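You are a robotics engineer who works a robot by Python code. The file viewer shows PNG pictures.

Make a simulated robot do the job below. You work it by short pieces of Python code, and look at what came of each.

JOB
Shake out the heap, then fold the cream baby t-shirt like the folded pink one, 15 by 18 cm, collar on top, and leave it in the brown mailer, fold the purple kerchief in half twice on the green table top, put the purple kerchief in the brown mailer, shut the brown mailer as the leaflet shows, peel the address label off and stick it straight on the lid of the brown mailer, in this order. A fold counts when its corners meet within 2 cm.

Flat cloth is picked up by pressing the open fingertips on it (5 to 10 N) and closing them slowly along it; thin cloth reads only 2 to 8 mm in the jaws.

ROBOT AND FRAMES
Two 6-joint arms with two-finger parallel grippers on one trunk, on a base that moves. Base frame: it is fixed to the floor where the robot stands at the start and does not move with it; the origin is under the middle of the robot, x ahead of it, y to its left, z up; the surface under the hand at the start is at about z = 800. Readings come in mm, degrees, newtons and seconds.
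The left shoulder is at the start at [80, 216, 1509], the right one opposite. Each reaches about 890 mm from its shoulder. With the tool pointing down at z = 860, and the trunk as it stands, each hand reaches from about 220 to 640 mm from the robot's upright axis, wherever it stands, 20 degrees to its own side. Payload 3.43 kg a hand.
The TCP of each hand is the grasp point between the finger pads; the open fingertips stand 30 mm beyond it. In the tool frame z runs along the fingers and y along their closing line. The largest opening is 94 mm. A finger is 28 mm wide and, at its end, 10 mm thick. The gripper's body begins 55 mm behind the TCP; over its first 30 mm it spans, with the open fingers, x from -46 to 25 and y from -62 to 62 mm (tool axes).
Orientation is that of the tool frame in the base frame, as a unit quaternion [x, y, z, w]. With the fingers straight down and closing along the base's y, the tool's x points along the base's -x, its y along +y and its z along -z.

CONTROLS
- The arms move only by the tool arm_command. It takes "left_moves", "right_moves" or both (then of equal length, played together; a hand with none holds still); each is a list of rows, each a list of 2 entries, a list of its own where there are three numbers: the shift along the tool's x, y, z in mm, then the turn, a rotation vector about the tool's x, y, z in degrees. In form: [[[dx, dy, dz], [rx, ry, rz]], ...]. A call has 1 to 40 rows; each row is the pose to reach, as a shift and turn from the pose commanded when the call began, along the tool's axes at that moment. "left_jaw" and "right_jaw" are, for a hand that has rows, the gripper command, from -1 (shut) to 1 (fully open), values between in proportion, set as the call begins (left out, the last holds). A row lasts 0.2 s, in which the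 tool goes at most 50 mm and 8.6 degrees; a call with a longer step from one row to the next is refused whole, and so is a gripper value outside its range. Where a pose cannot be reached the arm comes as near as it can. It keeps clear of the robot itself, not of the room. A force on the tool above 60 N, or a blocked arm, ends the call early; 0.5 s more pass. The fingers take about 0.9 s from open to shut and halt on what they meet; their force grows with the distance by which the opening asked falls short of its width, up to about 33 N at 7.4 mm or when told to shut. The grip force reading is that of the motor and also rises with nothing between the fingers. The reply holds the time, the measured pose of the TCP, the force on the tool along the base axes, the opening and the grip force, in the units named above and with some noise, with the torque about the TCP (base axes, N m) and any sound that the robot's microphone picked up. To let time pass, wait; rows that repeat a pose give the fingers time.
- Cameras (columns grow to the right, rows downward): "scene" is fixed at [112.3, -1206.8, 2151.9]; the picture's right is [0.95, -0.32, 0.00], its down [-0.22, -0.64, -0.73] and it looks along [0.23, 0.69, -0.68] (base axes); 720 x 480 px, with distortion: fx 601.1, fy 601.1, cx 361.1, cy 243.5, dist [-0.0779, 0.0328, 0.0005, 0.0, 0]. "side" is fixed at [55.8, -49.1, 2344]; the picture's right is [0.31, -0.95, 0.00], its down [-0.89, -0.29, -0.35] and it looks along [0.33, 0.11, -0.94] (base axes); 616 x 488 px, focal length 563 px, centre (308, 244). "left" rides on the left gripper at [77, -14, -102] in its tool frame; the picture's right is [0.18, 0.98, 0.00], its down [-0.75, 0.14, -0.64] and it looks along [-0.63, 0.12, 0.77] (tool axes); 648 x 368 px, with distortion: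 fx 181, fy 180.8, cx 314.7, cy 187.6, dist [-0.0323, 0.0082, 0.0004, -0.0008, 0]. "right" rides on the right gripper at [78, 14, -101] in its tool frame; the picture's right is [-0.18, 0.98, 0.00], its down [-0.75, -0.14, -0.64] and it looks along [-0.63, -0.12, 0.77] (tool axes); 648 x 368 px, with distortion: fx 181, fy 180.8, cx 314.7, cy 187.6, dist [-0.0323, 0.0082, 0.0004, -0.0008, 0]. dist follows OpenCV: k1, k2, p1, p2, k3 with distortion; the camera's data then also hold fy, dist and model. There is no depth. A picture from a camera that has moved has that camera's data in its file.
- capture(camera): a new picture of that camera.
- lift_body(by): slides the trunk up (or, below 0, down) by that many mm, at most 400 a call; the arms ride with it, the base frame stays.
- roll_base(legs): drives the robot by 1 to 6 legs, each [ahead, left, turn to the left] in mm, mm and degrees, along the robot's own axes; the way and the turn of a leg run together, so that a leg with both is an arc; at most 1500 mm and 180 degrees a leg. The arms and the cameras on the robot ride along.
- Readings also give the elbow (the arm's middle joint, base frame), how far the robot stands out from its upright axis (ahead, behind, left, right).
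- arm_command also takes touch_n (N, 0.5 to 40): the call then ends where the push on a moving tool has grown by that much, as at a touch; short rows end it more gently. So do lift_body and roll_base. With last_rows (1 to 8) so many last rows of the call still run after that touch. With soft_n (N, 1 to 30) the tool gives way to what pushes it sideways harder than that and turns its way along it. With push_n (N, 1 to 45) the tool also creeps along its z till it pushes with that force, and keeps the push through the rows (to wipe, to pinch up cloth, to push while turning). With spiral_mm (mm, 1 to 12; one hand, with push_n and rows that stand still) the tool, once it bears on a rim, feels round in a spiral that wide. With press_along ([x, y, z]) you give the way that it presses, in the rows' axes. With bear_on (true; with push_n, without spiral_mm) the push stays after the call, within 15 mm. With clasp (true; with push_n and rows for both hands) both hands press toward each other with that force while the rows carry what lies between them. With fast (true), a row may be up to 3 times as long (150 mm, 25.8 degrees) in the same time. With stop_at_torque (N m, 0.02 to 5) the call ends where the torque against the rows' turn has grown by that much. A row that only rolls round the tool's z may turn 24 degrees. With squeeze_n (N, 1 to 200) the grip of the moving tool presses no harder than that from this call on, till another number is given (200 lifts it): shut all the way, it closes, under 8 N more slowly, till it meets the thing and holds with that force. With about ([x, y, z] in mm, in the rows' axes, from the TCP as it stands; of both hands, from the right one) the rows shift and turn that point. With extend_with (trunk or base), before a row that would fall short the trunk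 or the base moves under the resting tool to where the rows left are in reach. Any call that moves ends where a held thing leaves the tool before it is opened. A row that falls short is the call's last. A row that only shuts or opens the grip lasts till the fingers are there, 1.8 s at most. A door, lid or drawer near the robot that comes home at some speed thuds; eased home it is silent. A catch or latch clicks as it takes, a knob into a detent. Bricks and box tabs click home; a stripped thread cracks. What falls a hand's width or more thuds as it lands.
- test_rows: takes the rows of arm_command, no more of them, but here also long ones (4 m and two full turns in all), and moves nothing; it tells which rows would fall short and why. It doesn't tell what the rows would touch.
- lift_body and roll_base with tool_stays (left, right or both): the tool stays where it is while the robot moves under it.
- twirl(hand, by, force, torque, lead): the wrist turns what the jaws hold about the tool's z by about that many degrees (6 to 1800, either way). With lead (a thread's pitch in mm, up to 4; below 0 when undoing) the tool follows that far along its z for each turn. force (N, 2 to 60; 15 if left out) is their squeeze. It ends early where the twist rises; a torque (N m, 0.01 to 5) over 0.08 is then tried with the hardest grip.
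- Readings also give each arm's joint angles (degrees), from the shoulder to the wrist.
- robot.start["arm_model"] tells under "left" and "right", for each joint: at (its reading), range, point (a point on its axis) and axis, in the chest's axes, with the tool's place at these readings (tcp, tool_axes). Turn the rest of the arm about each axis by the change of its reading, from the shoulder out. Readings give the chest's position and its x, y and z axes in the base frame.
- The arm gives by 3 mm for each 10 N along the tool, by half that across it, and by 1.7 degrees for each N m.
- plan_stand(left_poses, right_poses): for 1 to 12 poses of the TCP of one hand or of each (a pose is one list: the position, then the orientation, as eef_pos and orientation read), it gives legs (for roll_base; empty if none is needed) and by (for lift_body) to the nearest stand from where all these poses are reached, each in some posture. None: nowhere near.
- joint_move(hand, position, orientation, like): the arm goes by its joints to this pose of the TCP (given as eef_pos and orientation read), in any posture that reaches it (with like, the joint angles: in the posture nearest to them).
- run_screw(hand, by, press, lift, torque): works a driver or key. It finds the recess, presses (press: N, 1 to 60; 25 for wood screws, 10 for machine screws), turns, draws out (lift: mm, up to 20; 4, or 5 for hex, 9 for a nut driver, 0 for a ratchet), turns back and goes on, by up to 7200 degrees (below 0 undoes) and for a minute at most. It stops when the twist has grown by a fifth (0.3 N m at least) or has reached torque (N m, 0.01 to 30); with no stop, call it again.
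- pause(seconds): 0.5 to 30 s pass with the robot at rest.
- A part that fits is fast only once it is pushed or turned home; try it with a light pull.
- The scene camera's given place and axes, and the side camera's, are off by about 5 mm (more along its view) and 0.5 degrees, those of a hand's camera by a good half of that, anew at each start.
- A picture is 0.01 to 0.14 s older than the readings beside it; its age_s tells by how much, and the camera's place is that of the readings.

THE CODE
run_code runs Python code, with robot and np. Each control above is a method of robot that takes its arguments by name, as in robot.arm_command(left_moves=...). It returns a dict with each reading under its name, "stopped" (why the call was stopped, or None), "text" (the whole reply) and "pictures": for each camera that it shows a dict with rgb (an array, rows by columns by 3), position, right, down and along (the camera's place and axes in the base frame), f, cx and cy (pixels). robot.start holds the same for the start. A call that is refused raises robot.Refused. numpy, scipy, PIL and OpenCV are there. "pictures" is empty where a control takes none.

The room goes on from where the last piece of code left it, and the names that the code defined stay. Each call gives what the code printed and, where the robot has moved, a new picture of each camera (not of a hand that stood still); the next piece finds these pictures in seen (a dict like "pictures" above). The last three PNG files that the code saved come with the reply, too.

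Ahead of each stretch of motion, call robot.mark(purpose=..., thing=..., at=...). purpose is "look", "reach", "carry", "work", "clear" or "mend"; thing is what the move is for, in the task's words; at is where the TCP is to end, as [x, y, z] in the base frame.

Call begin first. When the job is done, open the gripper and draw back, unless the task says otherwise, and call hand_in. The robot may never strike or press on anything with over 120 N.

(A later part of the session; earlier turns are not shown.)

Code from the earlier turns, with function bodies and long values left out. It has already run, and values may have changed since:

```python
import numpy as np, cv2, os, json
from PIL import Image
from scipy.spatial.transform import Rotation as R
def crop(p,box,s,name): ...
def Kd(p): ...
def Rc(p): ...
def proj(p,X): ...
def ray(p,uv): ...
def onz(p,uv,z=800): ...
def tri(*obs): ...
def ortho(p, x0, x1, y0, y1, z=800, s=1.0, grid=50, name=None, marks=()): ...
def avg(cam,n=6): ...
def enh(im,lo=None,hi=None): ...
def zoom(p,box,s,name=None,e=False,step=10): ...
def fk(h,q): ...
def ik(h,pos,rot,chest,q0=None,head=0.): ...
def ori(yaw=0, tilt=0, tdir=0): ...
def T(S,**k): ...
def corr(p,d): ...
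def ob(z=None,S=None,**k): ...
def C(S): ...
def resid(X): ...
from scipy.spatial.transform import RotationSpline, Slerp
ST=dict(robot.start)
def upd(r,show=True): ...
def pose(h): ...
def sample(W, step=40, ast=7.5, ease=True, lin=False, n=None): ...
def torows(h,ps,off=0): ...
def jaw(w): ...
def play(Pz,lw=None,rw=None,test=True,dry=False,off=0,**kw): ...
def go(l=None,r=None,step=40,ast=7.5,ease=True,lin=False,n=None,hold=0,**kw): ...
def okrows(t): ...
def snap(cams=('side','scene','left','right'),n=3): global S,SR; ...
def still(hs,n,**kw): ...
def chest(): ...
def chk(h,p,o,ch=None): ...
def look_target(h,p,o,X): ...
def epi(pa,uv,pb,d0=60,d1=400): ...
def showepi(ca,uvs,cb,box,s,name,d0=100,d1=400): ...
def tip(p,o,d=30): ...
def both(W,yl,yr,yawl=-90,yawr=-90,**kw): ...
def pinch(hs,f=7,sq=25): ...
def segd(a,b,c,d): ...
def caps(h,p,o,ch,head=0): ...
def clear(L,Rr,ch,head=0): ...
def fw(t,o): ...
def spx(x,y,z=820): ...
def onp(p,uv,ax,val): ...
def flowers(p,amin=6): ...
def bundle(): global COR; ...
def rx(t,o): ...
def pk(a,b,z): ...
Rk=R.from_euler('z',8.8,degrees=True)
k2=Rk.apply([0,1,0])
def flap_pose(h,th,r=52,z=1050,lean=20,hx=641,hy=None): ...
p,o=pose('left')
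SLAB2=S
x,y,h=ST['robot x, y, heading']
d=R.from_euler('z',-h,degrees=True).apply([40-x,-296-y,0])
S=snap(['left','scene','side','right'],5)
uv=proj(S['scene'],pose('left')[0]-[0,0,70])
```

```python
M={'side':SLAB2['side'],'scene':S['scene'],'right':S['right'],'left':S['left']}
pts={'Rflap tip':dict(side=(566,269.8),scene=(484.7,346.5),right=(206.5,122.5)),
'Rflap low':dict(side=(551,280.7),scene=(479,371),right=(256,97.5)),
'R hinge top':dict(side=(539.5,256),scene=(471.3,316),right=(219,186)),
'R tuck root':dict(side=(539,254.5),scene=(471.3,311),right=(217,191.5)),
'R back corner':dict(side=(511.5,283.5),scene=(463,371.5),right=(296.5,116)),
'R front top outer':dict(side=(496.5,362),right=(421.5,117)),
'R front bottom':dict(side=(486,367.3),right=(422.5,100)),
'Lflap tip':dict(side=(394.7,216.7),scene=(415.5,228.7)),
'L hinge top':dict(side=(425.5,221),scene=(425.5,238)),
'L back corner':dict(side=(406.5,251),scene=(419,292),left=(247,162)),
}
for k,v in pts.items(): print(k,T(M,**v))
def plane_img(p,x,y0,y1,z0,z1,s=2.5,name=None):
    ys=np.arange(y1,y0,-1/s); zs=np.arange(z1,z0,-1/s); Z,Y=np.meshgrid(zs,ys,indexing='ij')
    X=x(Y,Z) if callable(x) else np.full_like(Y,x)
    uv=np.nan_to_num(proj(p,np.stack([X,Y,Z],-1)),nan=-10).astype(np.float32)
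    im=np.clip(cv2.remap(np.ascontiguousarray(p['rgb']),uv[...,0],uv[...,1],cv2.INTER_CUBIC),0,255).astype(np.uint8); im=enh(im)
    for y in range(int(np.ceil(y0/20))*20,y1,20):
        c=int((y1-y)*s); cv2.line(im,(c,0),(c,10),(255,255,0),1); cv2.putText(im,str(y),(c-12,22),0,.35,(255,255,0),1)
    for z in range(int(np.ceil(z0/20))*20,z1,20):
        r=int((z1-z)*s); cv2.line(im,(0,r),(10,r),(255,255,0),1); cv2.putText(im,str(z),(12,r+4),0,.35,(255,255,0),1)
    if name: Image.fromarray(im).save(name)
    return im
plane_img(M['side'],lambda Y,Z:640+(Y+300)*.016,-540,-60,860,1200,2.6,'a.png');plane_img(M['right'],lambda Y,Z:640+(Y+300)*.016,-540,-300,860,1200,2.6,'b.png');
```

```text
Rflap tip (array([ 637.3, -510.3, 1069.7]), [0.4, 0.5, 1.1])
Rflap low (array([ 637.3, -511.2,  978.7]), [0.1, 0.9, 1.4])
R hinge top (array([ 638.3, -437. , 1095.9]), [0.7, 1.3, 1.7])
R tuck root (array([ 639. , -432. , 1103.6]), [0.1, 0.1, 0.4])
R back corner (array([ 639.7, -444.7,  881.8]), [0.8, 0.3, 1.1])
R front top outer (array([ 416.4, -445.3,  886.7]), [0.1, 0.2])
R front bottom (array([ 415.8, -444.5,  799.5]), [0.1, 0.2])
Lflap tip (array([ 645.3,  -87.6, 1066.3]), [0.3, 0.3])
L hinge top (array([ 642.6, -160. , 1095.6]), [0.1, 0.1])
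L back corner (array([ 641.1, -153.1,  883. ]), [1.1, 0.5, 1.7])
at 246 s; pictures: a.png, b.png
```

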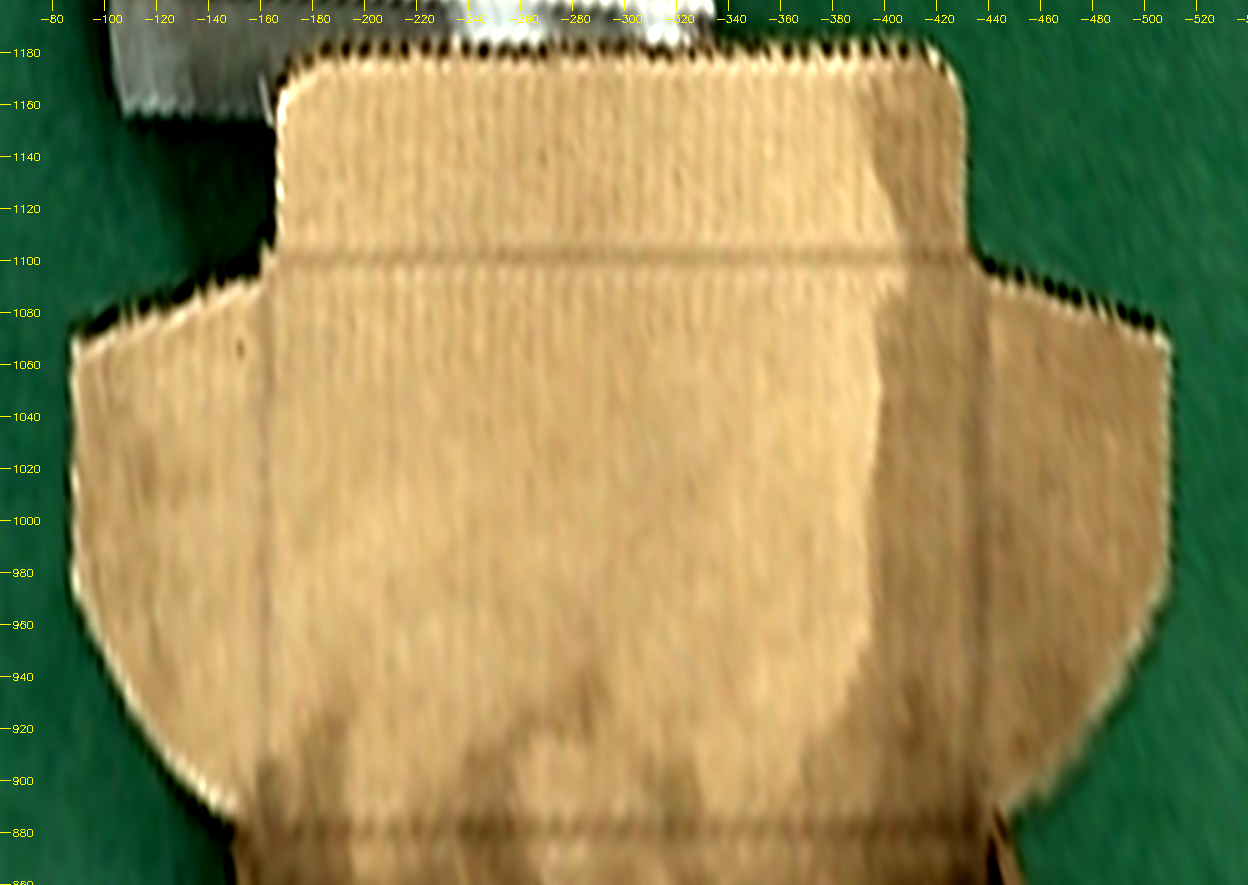

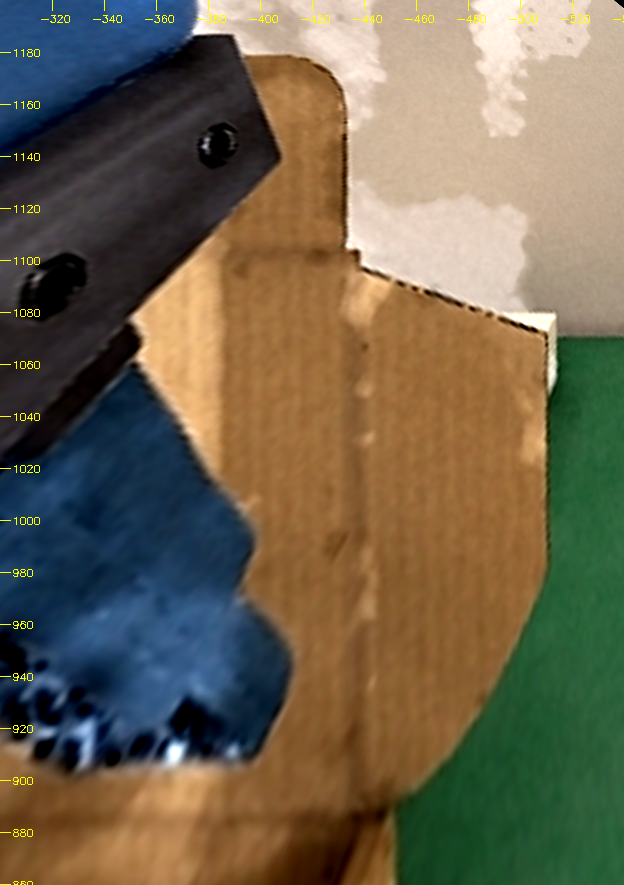

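```python
YB=-0.9; RB=R.from_euler('z',YB,degrees=True)
HG={'left':np.array([643.6,-161.,0]),'right':np.array([639.3,-437.,0])}
def flap_pose(h,th,r=56,z=1048,lean=28,back=0):
    s=1 if h=='left' else -1
    Rt=RB*R.from_euler('z',s*th,degrees=True)
    o=Rt*ori(-90*s,lean,-90*s)
    return (HG[h]+[0,0,z]+Rt.apply([0,s*r,0])-o.apply([0,0,back]),o)
for th in (0,60,90,110,120): print(th,clear(flap_pose('left',th),flap_pose('right',th),chest()))
Wl=[tip((520,-130,962),ori(4,6,90)),tip((523,-185,922),ori(1,16,90)),tip((524,-235,888),ori(0,22,90)),tip((524,-280,856),ori(0,25,90)),tip((524,-318,839),ori(0,25,90))]
pe=flap_pose('right',0,back=85); p0,o0=pose('right')
sl=Slerp([0,1],R.concatenate([o0,pe[1]]))
Wr=[(p0+(pe[0]-p0)*f+[0,-25*np.sin(np.pi*f),15*np.sin(np.pi*f)],sl(f)) for f in (.2,.4,.6,.8,1)]
Pz=sample({'left':[pose('left')]+Wl,'right':[pose('right')]+Wr},step=24)
print([clear(a,b,chest())[:8] for a,b in zip(Pz['left'],Pz['right'])])
robot.mark(purpose='carry',thing='purple kerchief',at=[524,-331,866])
play(Pz)
S=snap(['left','scene','side','right'],4)
zoom(S['left'],(230,20,520,240),4.3,'a.png',True)
ortho(S['side'],400,660,-460,-130,z=835,s=3,grid=20,name='b.png');
```

```text
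0 clr 321 (0, 0) err 0/0 j4 74/77
60 clr 222 (3, 3) err 0/0 j4 106/108
90 clr 126 (3, 3) err 0/0 j4 109/109
110 clr 71 (3, 3) err 0/0 j4 105/105
120 clr 40 (1, 1) err 0/0 j4 101/101
['clr 290 ', 'clr 286 ', 'clr 282 ', 'clr 266 ', 'clr 246 ', 'clr 225 ', 'clr 205 ', 'clr 189 ', 'clr 174 ', 'clr 162 ', 'clr 155 ', 'clr 149 ', 'clr 144 ', 'clr 142 ']
NOT RUN: right hand would fall short: row 7, 8, 9, 10, 11, 12, 13, 14 (row 7: joint 5 at its end (1 is at the shoulder); short by 12.0 mm and 3.0 degrees; no clear posture reaches the last pose from here; it does with the base -71.0 mm ahead and 71.0 to the left; it does with the tool turned by [0.0, -13.0, -7.0] degrees about the base axes; with extend_with the robot looks for a place from which the rows are in reach)
Traceback (most recent call last):
  File "code105", line 16, in <module>
    play(Pz)
    ~~~~^^^^
  File "code10", line 43, in play
    if not okrows(t): print('NOT RUN:',t['text']); raise RuntimeError('rows fall short')
                                                   ^^^^^^^^^^^^^^^^^^^^^^^^^^^^^^^^^^^^^
RuntimeError: rows fall short
at 246 s; pictures: scene, side
```

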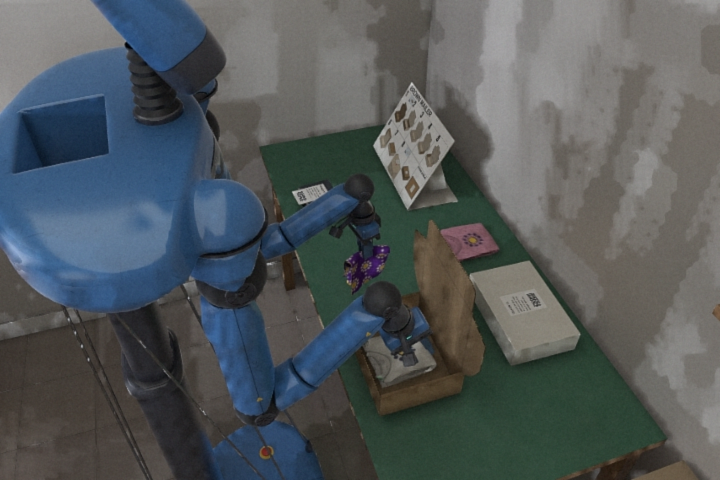

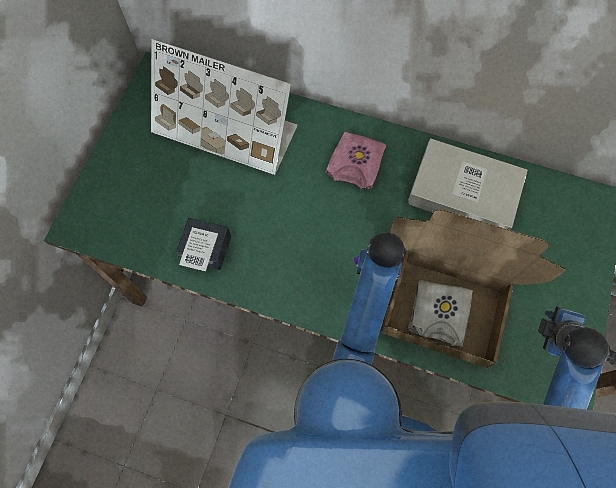

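```python
pe=flap_pose('right',0,r=122); p0,o0=pose('right')
sl=Slerp([0,1],R.concatenate([o0,pe[1]]))
Wr=[(p0+(pe[0]-p0)*f+[0,-22*np.sin(np.pi*f),0],sl(f)) for f in (.2,.4,.6,.8,1)]
Pz=sample({'left':[pose('left')]+Wl,'right':[pose('right')]+Wr},step=24)
print([clear(a,b,chest())[:8] for a,b in zip(Pz['left'],Pz['right'])])
robot.mark(purpose='carry',thing='purple kerchief',at=[524,-331,866])
play(Pz)
S=snap(['left','scene','side','right'],4)
zoom(S['left'],(230,20,520,240),4.3,'a.png',True)
ortho(S['side'],400,660,-460,-130,z=835,s=3,grid=20,name='b.png');
```

```text
['clr 289 ', 'clr 285 ', 'clr 279 ', 'clr 270 ', 'clr 249 ', 'clr 228 ', 'clr 207 ', 'clr 189 ', 'clr 171 ', 'clr 155 ', 'clr 143 ', 'clr 132 ', 'clr 125 ', 'clr 122 ']
t=249.2 stop=None
 l [ 523.5 -331.   866.9] F[-0.6 -1.4 -0.2] w=10.5 g=18.0 q=[-41.  40.   0.  22. -19. -79.  46.]
 r [ 636.4 -559.4 1048.7] F[-2.5 -0.3 -1.6] w=30.1 g=0.0 q=[  16.   29.    0.   74.   29. -109.  -96.]
at 249 s; pictures: scene, right, left, side, a.png, b.png
```

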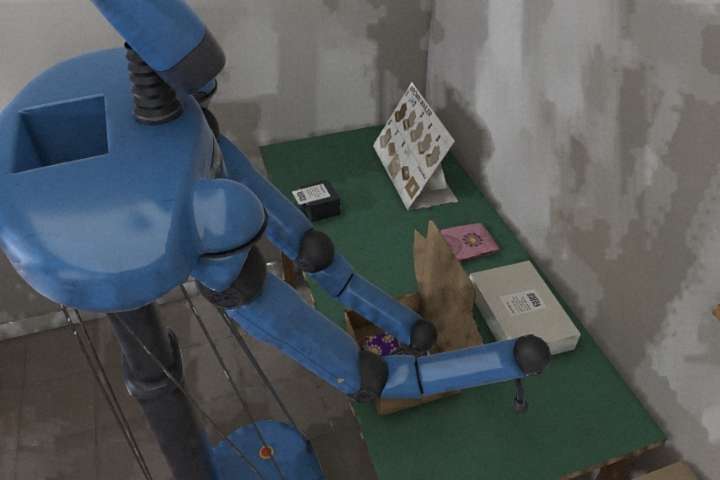

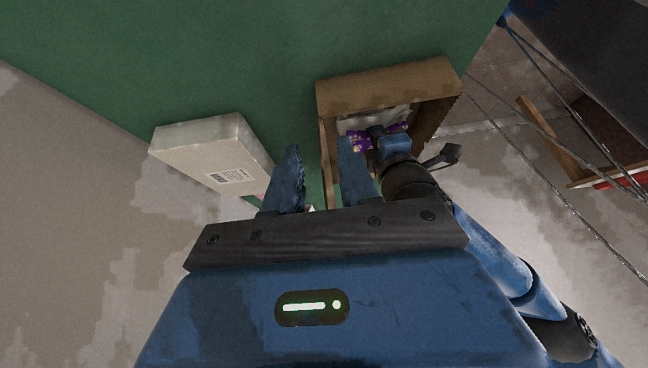

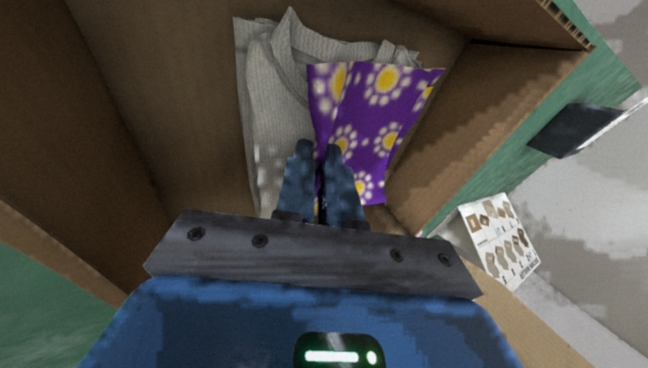

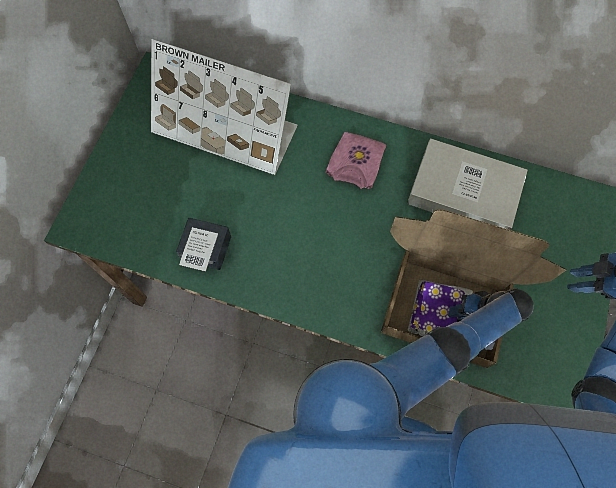

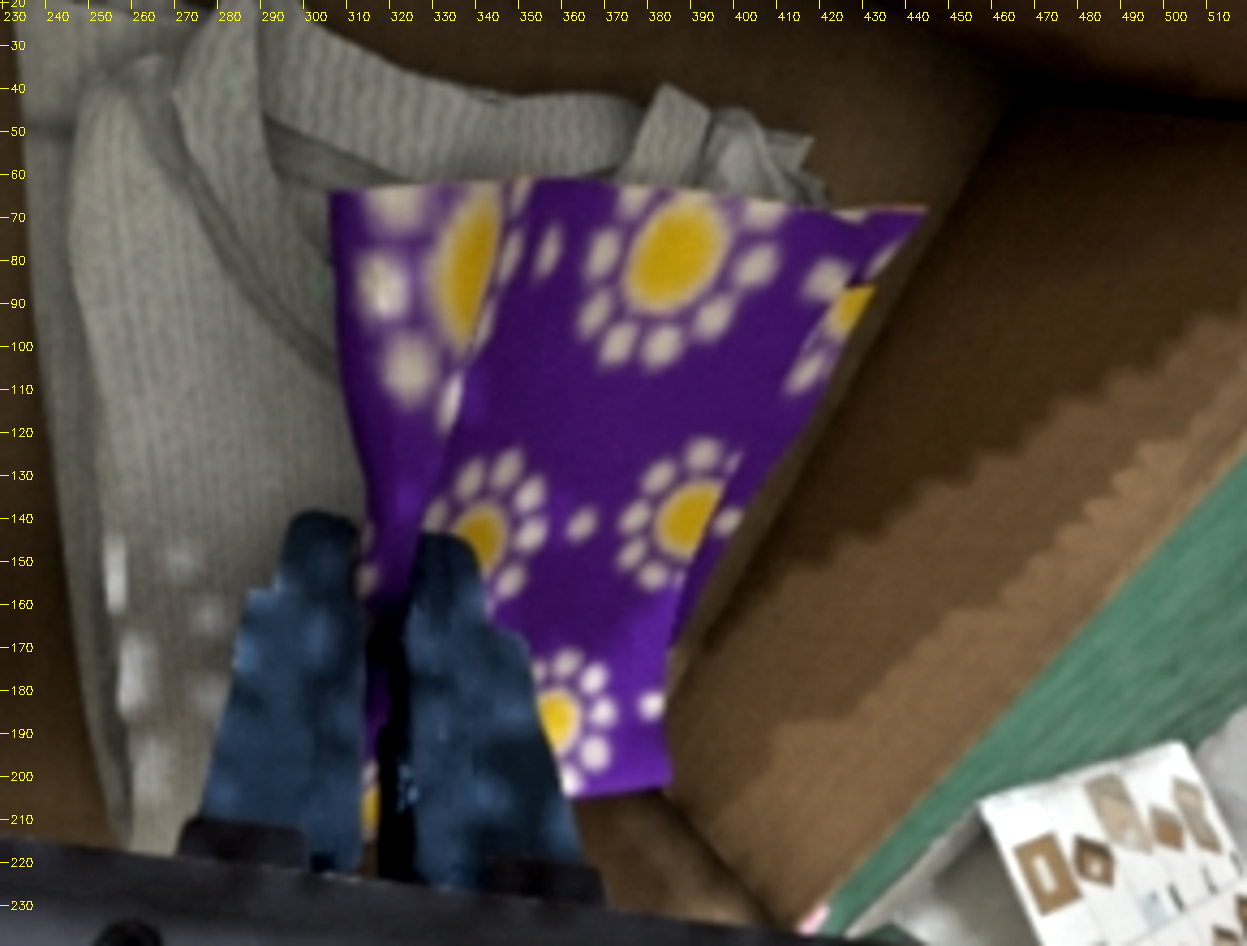

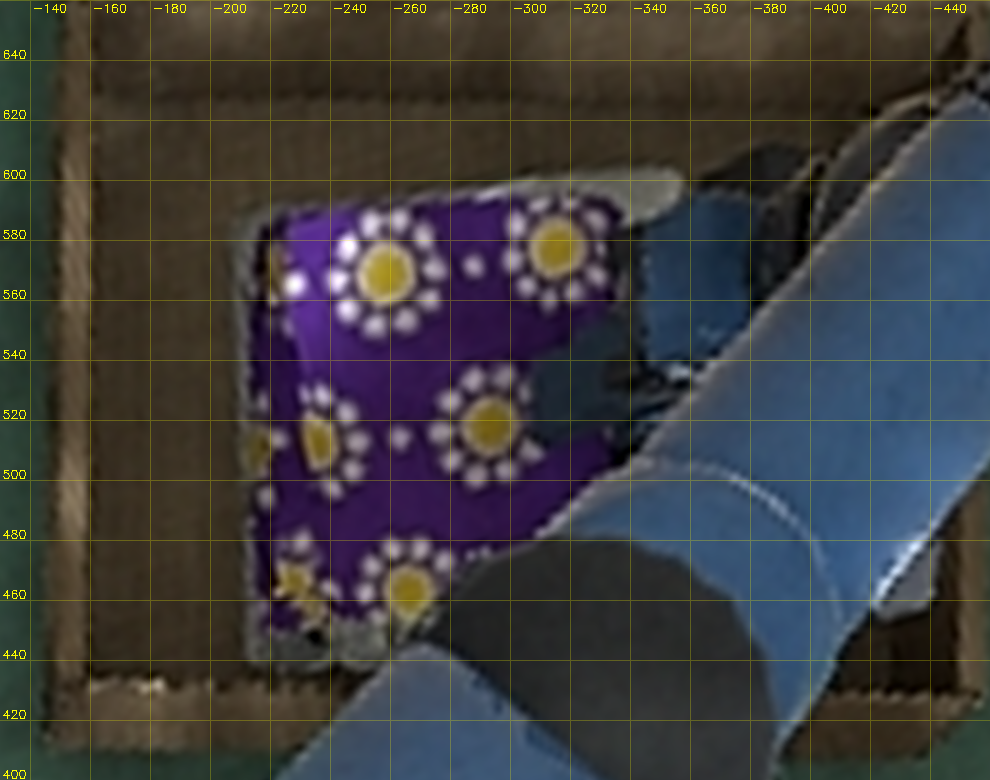

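```python
robot.mark(purpose='clear',thing='purple kerchief',at=[524,-280,975])
p,o=pose('left')
go(l=[(p+[0,-7,2],o),(p+[0,-20,12],ori(0,20,90)),tip((524,-335,890),ori(-3,12,90)),tip((524,-280,945),ori(-12,4,45))],lw=36,step=22)
S=snap(['left','scene','side'],6)
zoom(S['left'],(220,40,440,210),5.5,'a.png',True)
a=ortho(S['side'],420,640,-400,-180,z=832,s=3,grid=20); b=ortho(S['left'],420,640,-400,-180,z=832,s=3,grid=20)
Image.fromarray(np.hstack([a,b])).save('b.png')
```

```text
t=251.4 stop=None
 l [ 523.2 -282.5  974.8] F[ 0.8 -2.5  0.3] w=35.7 g=0.0 q=[ -29.   15.    0.   88.   -4. -101.   15.]
 r [ 637.1 -560.  1048. ] F[-2.2  1.   0.5] w=30.1 g=0.0 q=[  16.   29.    0.   74.   29. -109.  -96.]
at 251 s; pictures: scene, left, side, a.png, b.png
```

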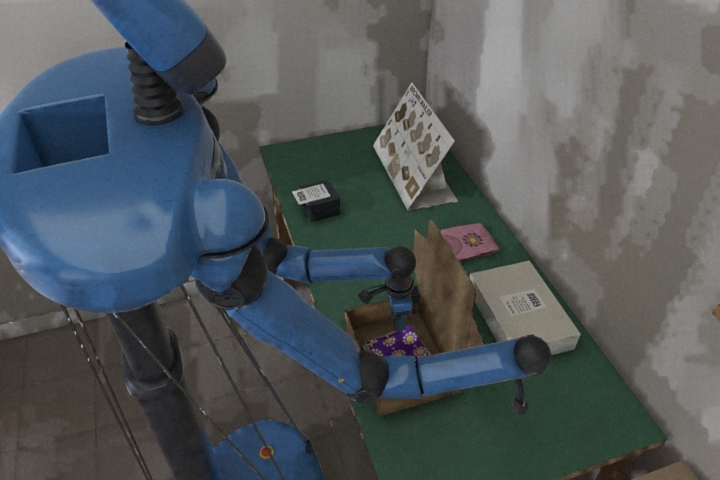

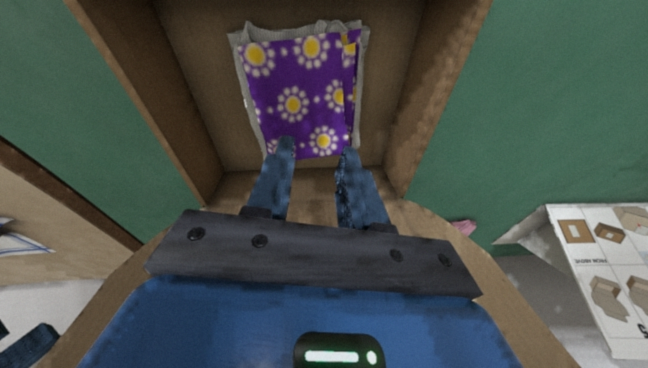

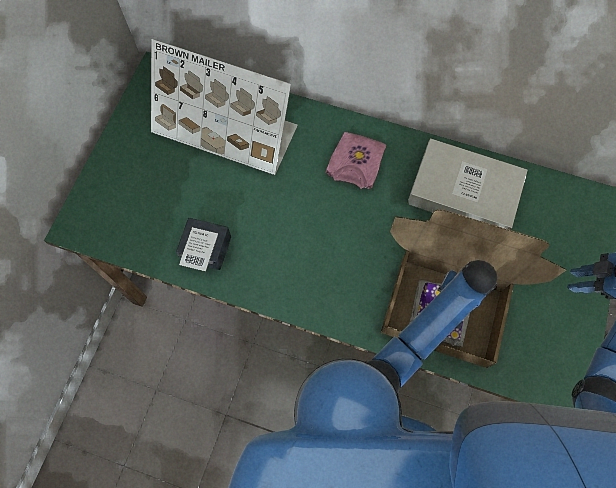

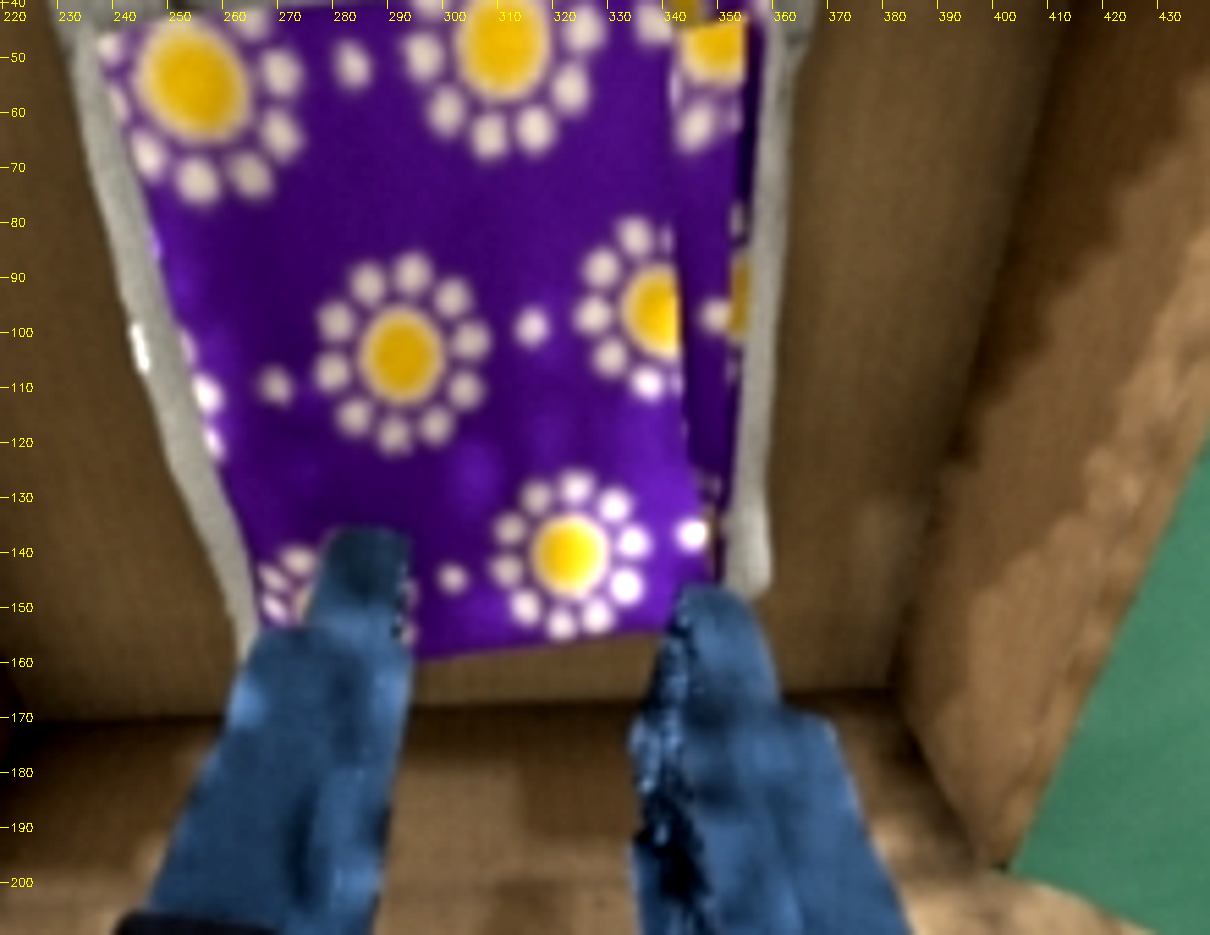

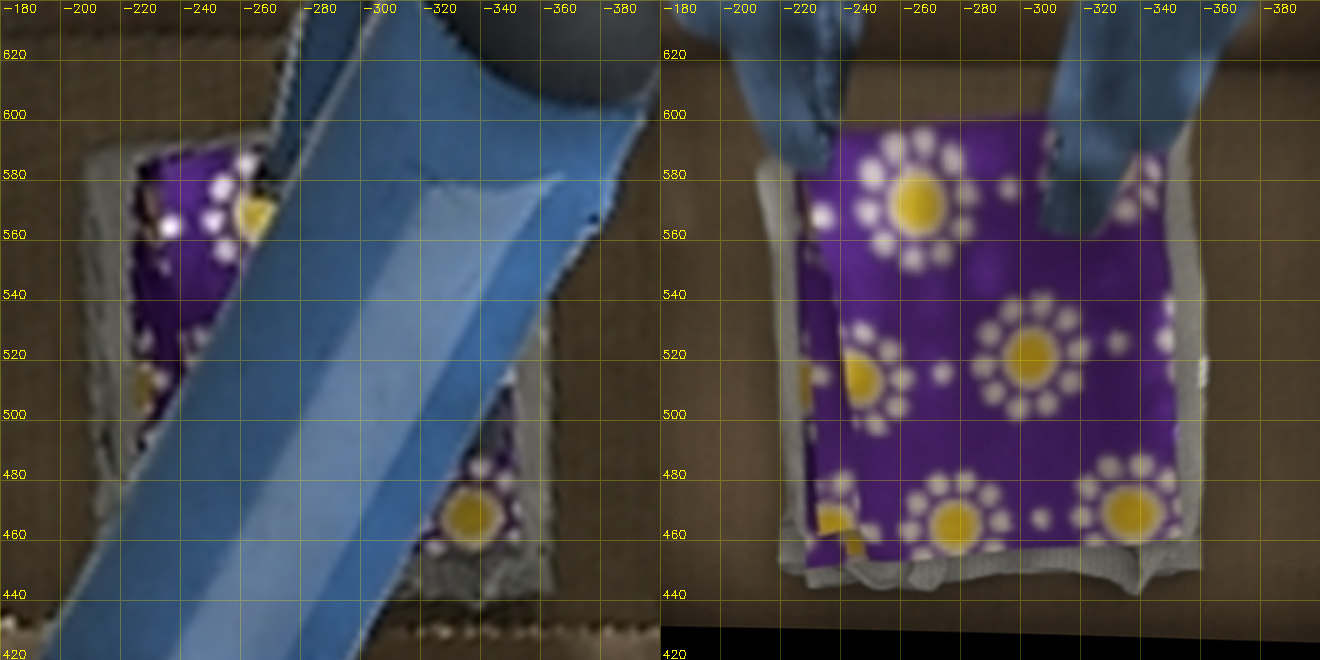

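```python
def blob(p,uv,r=9):
    u,v=int(round(uv[0])),int(round(uv[1])); w=p['rgb'][v-r:v+r+1,u-r:u+r+1].astype(float)
    m=np.clip(w[...,0]+w[...,1]-2*w[...,2]-50,0,None); yy,xx=np.mgrid[-r:r+1,-r:r+1]
    return np.array([u+(m*xx).sum()/m.sum(),v+(m*yy).sum()/m.sum()]) if m.sum()>0 else None
for P in ([468,-337,834],[465,-278,834],[521,-303,834],[570,-266,834]):
    o={}
    for c,r in (('left',14),('side',5),('scene',4)):
        b=blob(S[c],proj(S[c],np.array(P,float)),r)
        if b is not None: o[c]=b
    print(P,{k:v.round(1) for k,v in o.items()},[(c,T(S,left=o['left'],**{c:o[c]})) for c in o if c!='left'])
zoom(S['left'],(290,10,380,90),12,'a.png',True);zoom(S['scene'],(355,315,445,370),12,'b.png',True);print(S['left']['position'])
```

```text
[468, -337, 834] {'left': array([254.8,  54.5]), 'side': array([454.4, 334.5])} [('side', (array([ 469.1, -338.3,  826.9]), [0.2, 0.1]))]
[465, -278, 834] {'left': array([311.,  47.])} []
[521, -303, 834] {'left': array([292.6, 104.3]), 'scene': array([398. , 353.5])} [('scene', (array([ 520.2, -303.3,  833. ]), [0.2, 0.1]))]
[570, -266, 834] {'left': array([323.1, 140.4]), 'side': array([437.1, 292.1]), 'scene': array([409.4, 338.4])} [('side', (array([ 568.1, -265.3,  836.9]), [1.0, 0.5])), ('scene', (array([ 568.8, -266.4,  835.3]), [0.9, 0.4]))]
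[ 445.71305871 -284.77266273 1065.12882406]
at 251 s; pictures: a.png, b.png
```

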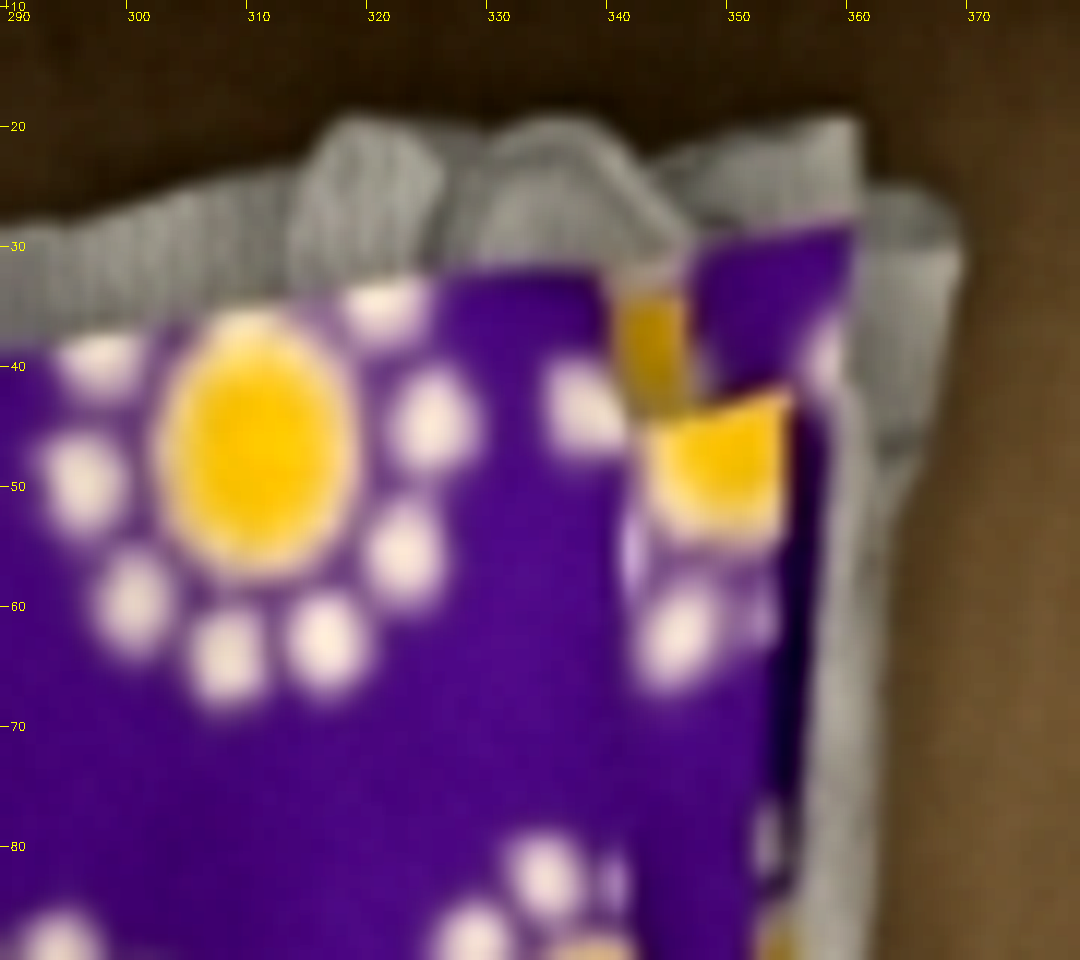

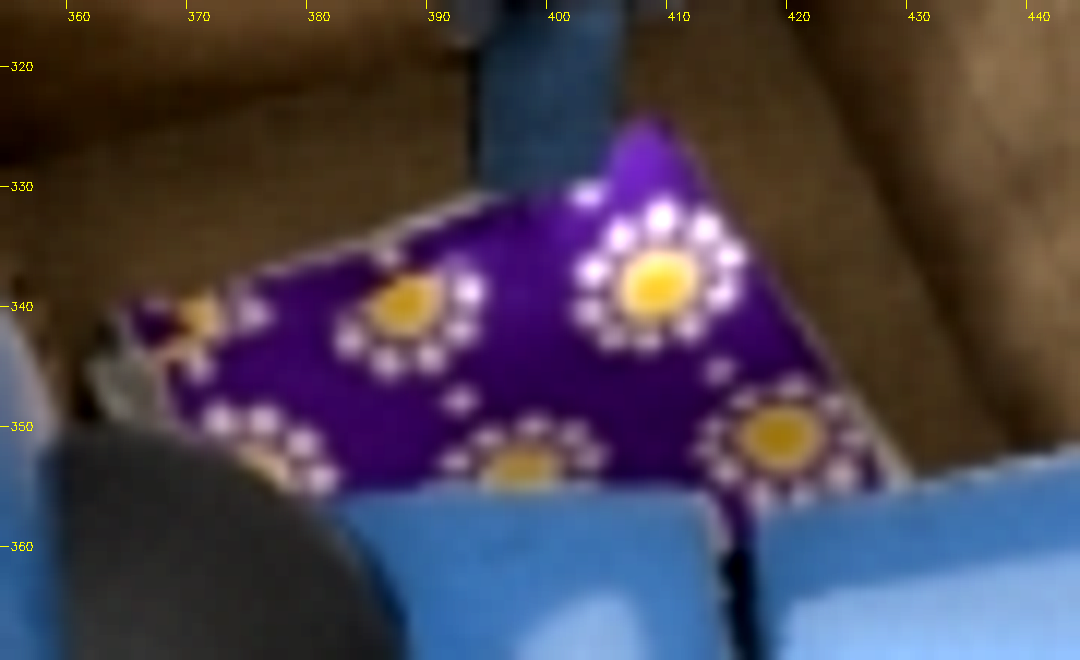

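```python
print(T(S,left=(311,47),scene=(376,353.5)))
oE=ori(3,0,0)
robot.mark(purpose='mend',thing='purple kerchief',at=[477,-252,853])
go(l=[tip((485,-256,865),ori(0,2,0)),tip((477,-252,823),oE)],lw=44,step=35)
S=snap(['left'],2); im1=zoom(S['left'],(220,70,420,210),3.2,step=0)
p,o=pose('left')
play({'left':[(p+[0,d,0],o) for d in (2,4.5,6,6.5,6.5)]},lw=31,squeeze_n=200)
S=snap(['left'],2); im2=zoom(S['left'],(220,70,420,210),3.2,step=0)
Image.fromarray(np.hstack([im1,im2])).save('c.png')
robot.mark(purpose='clear',thing='purple kerchief',at=[500,-235,960])
p,o=pose('left')
go(l=[(p+[0,0,25],o),tip((500,-235,930),ori(-15,4,0))],step=35)
S=snap(['left','scene','side'],6)
zoom(S['left'],(200,20,400,190),6,'a.png',True)
a=ortho(S['side'],420,640,-400,-180,z=830,s=3,grid=20); b=ortho(S['left'],420,640,-400,-180,z=830,s=3,grid=20)
Image.fromarray(np.hstack([a,b])).save('b.png')
```

```text
(array([ 465.3, -278.2,  825.1]), [0.4, 0.1])
t=253.0 stop=None
 l [ 477.5 -251.3  852.8] F[-0.5  0.3  1.9] w=43.8 g=0.0 q=[-26.   8.   0.  75.   0. -83.  28.]
 r [ 637.1 -560.  1047.9] F[-0.6  1.   0. ] w=30.1 g=0.0 q=[  16.   29.    0.   74.   29. -109.  -96.]
t=254.2 stop=None
 l [ 476.9 -245.   852.7] F[-0.6 -1.7 -2.3] w=30.4 g=0.4 q=[-25.   7.   0.  76.   0. -83.  27.]
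 r [ 637.2 -560.  1047.9] F[-0.5  1.1  0. ] w=30.1 g=0.1 q=[  16.   29.    0.   74.   29. -109.  -96.]
t=255.7 stop=None
 l [ 497.2 -235.1  960.2] F[-1.9 -1.6  0. ] w=30.4 g=0.1 q=[-24.   6.   0.  97.  -2. -98.   7.]
 r [ 637.1 -559.9 1048. ] F[-1.1  0.8 -0.2] w=30.1 g=0.0 q=[  16.   29.    0.   74.   29. -109.  -96.]
at 256 s; pictures: scene, left, side, c.png, a.png, b.png
```

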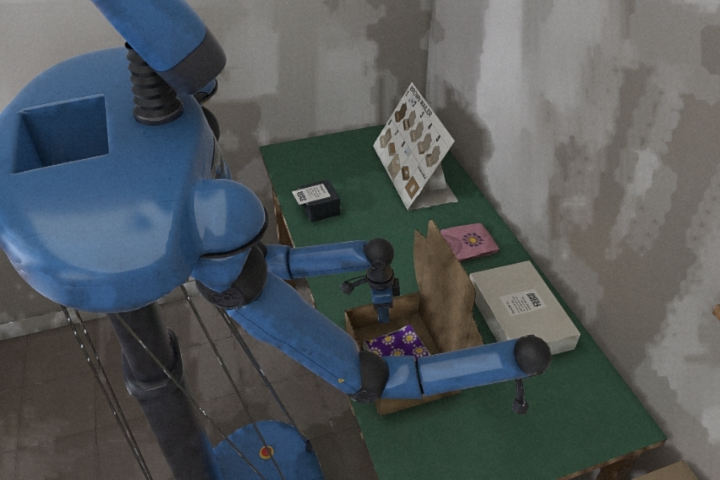

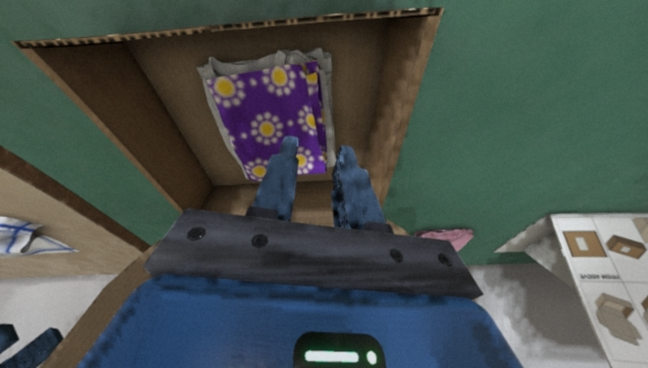

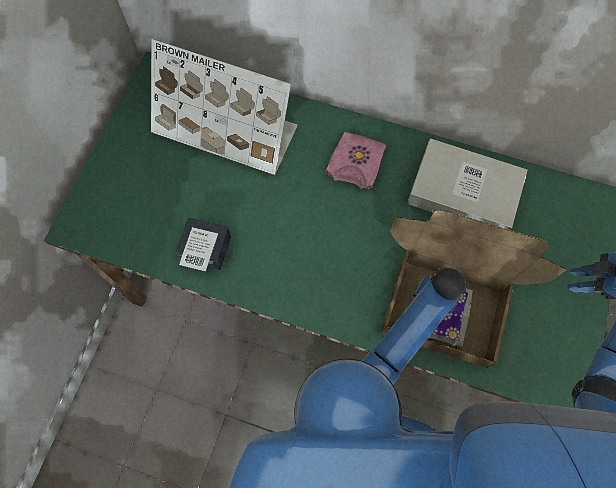

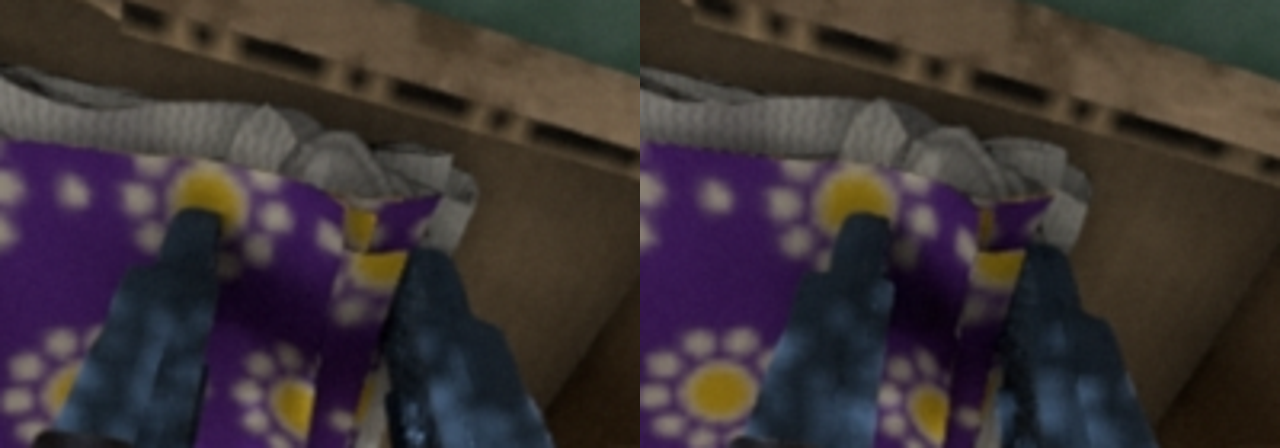

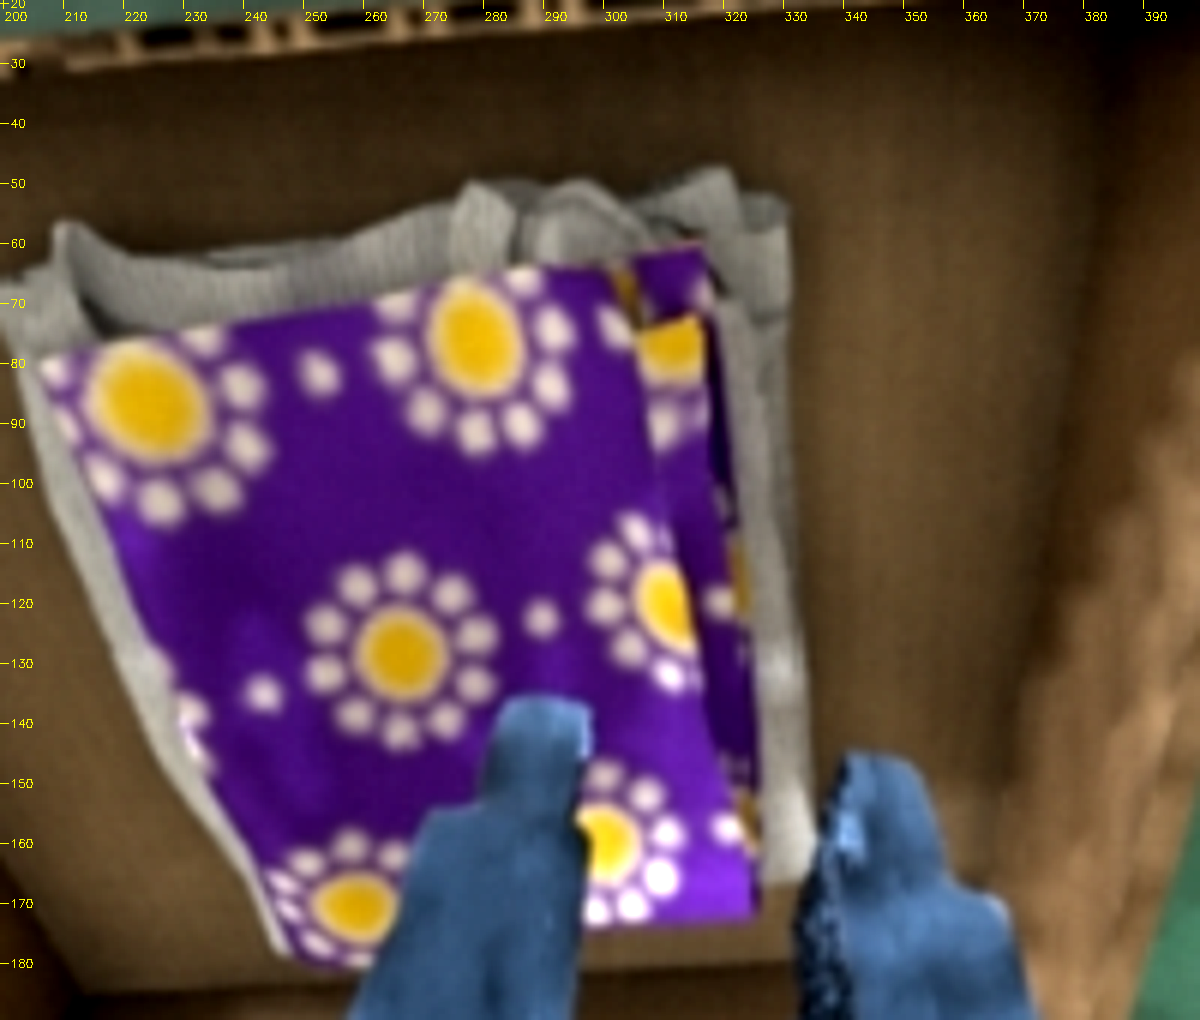

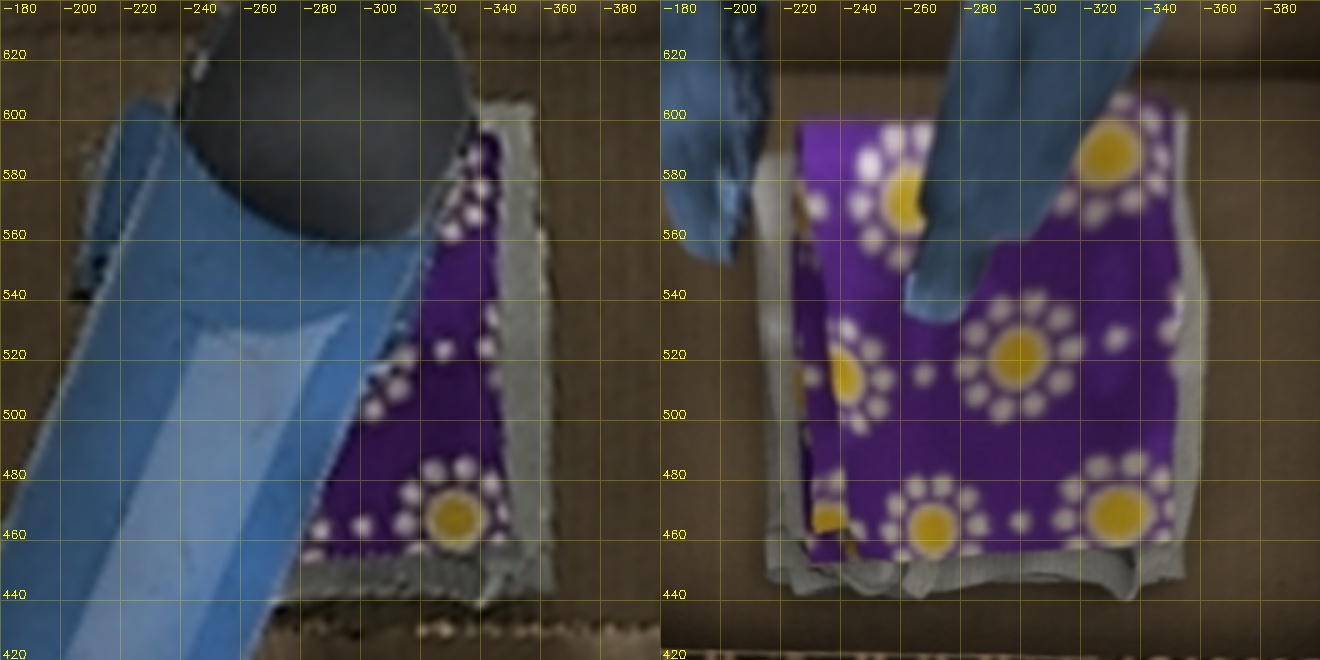

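```python
from matplotlib.path import Path as MP
from scipy.spatial import cKDTree
H0=np.array([641.4,-299,884.]); LL=218.; HW=138.
def grid_poly(poly,st=4):
    poly=np.array(poly,float); lo=poly.min(0); hi=poly.max(0)
    g=np.array(np.meshgrid(np.arange(lo[0],hi[0]+1,st),np.arange(lo[1],hi[1]+1,st))).reshape(2,-1).T
    e=np.vstack([np.linspace(poly[i],poly[(i+1)%len(poly)],25) for i in range(len(poly))])
    return np.vstack([g[MP(poly).contains_points(g)],e])
SFp=[(0,3),(12,4),(27,15),(50,45),(74,95),(74,185),(0,212)]; TFp=[(-132,0),(-132,62),(-127,73),(-116,77),(116,77),(127,73),(132,62),(132,0)]
SF=grid_poly(SFp); TF=grid_poly(TFp); LP=grid_poly([(-HW,0),(-HW,LL),(HW,LL),(HW,0)])
def lidR(phi): return RB*R.from_euler('y',-phi,degrees=True)
def lid_pt(v,phi): return H0+lidR(phi).apply(v)   # lid coords: x = outward normal, y, z = along lid
def sf_loc(P,s,th): P=np.array(P,float); t=np.radians(th); return np.stack([-P[:,0]*np.sin(t),s*(HW+P[:,0]*np.cos(t)),P[:,1]],1)
def tf_loc(P,ps): P=np.array(P,float); t=np.radians(ps); return np.stack([-P[:,1]*np.sin(t),P[:,0],LL+P[:,1]*np.cos(t)],1)
def mailer(phi=0,tl=0,tr=0,ps=0):
    return {'lid':lid_pt(np.c_[np.zeros(len(LP)),LP],phi),'L':lid_pt(sf_loc(SF,1,tl),phi),'R':lid_pt(sf_loc(SF,-1,tr),phi),'tuck':lid_pt(tf_loc(TF,ps),phi)}
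def boxpts(a,b,st=7):
    g=np.array(np.meshgrid(*[np.linspace(a[i],b[i],max(2,int(abs(b[i]-a[i])/st)+1)) for i in range(3)])).reshape(3,-1).T
    return g[np.any(np.isclose(g,a)|np.isclose(g,b),1)]
def gripper(h,w):
    F=[]
    for s in (1,-1): F+=[boxpts((-14,s*w/2,12),(14,s*(w/2+10),30),4),boxpts((-14,s*w/2,-20),(14,s*(w/2+16),12),5),boxpts((-16,s*w/2,-55),(16,s*(w/2+22),-20),5)]
    cy=14 if h=='right' else -14
    return {'fing':np.vstack(F),'body':np.vstack([boxpts((-46,-62,-85),(25,62,-55)),boxpts((-46,-52,-125),(35,52,-85)),boxpts((-42,-42,-245),(42,42,-125),10)]),'cam':boxpts((62,cy-17,-122),(98,cy+17,-86))}
def dist(h,po,w,Mm):
    G=gripper(h,w); out={}
    for k,P in Mm.items():
        t=cKDTree(P)
        for g,Q in G.items(): out[g+'-'+k]=t.query(po[0]+po[1].apply(Q))[0].min()
    return ' '.join('%s %.0f'%kv for kv in sorted(out.items(),key=lambda kv:kv[1])[:3])
def draw(p,phi,tl,tr,ps,box,s,name=None):
    im=zoom(p,box,s,None,True).copy()
    for poly in (lid_pt(np.array([[0,-HW,0],[0,-HW,LL],[0,HW,LL],[0,HW,0.]]),phi),lid_pt(sf_loc(SFp,1,tl),phi),lid_pt(sf_loc(SFp,-1,tr),phi),lid_pt(tf_loc(TFp,ps),phi)):
        for i in range(len(poly)):
            uv=proj(p,np.linspace(poly[i],poly[(i+1)%len(poly)],8))
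            if np.isfinite(uv).all(): cv2.polylines(im,[((uv+.5-box[:2])*s).astype(np.int32)],False,(0,255,255),1)
    if name: Image.fromarray(im).save(name)
    return im
Wl=[((525,-130,1015),ori(-45,15,-50)),((575,-42,1045),ori(-78,26,-75)),flap_pose('left',0,r=122)]
Pz=sample({'left':[pose('left')]+Wl}); M0=mailer()
for po in Pz['left']: print(po[0].round(),dist('left',po,30,M0))
for th in (0,60,90,110,120): print(th,dist('left',flap_pose('left',th),4,{k:v for k,v in mailer(0,th,th,0).items() if k!='L'}))
go(l=Wl,dry=True)
draw(S['side'],0,0,0,0,(375,195,580,375),5,'a.png');
```

```text
Traceback (most recent call last):
  File "code110", line 1, in <module>
    from matplotlib.path import Path as MP
ModuleNotFoundError: No module named 'matplotlib'
at 256 s; pictures: none, as the robot has not moved
```

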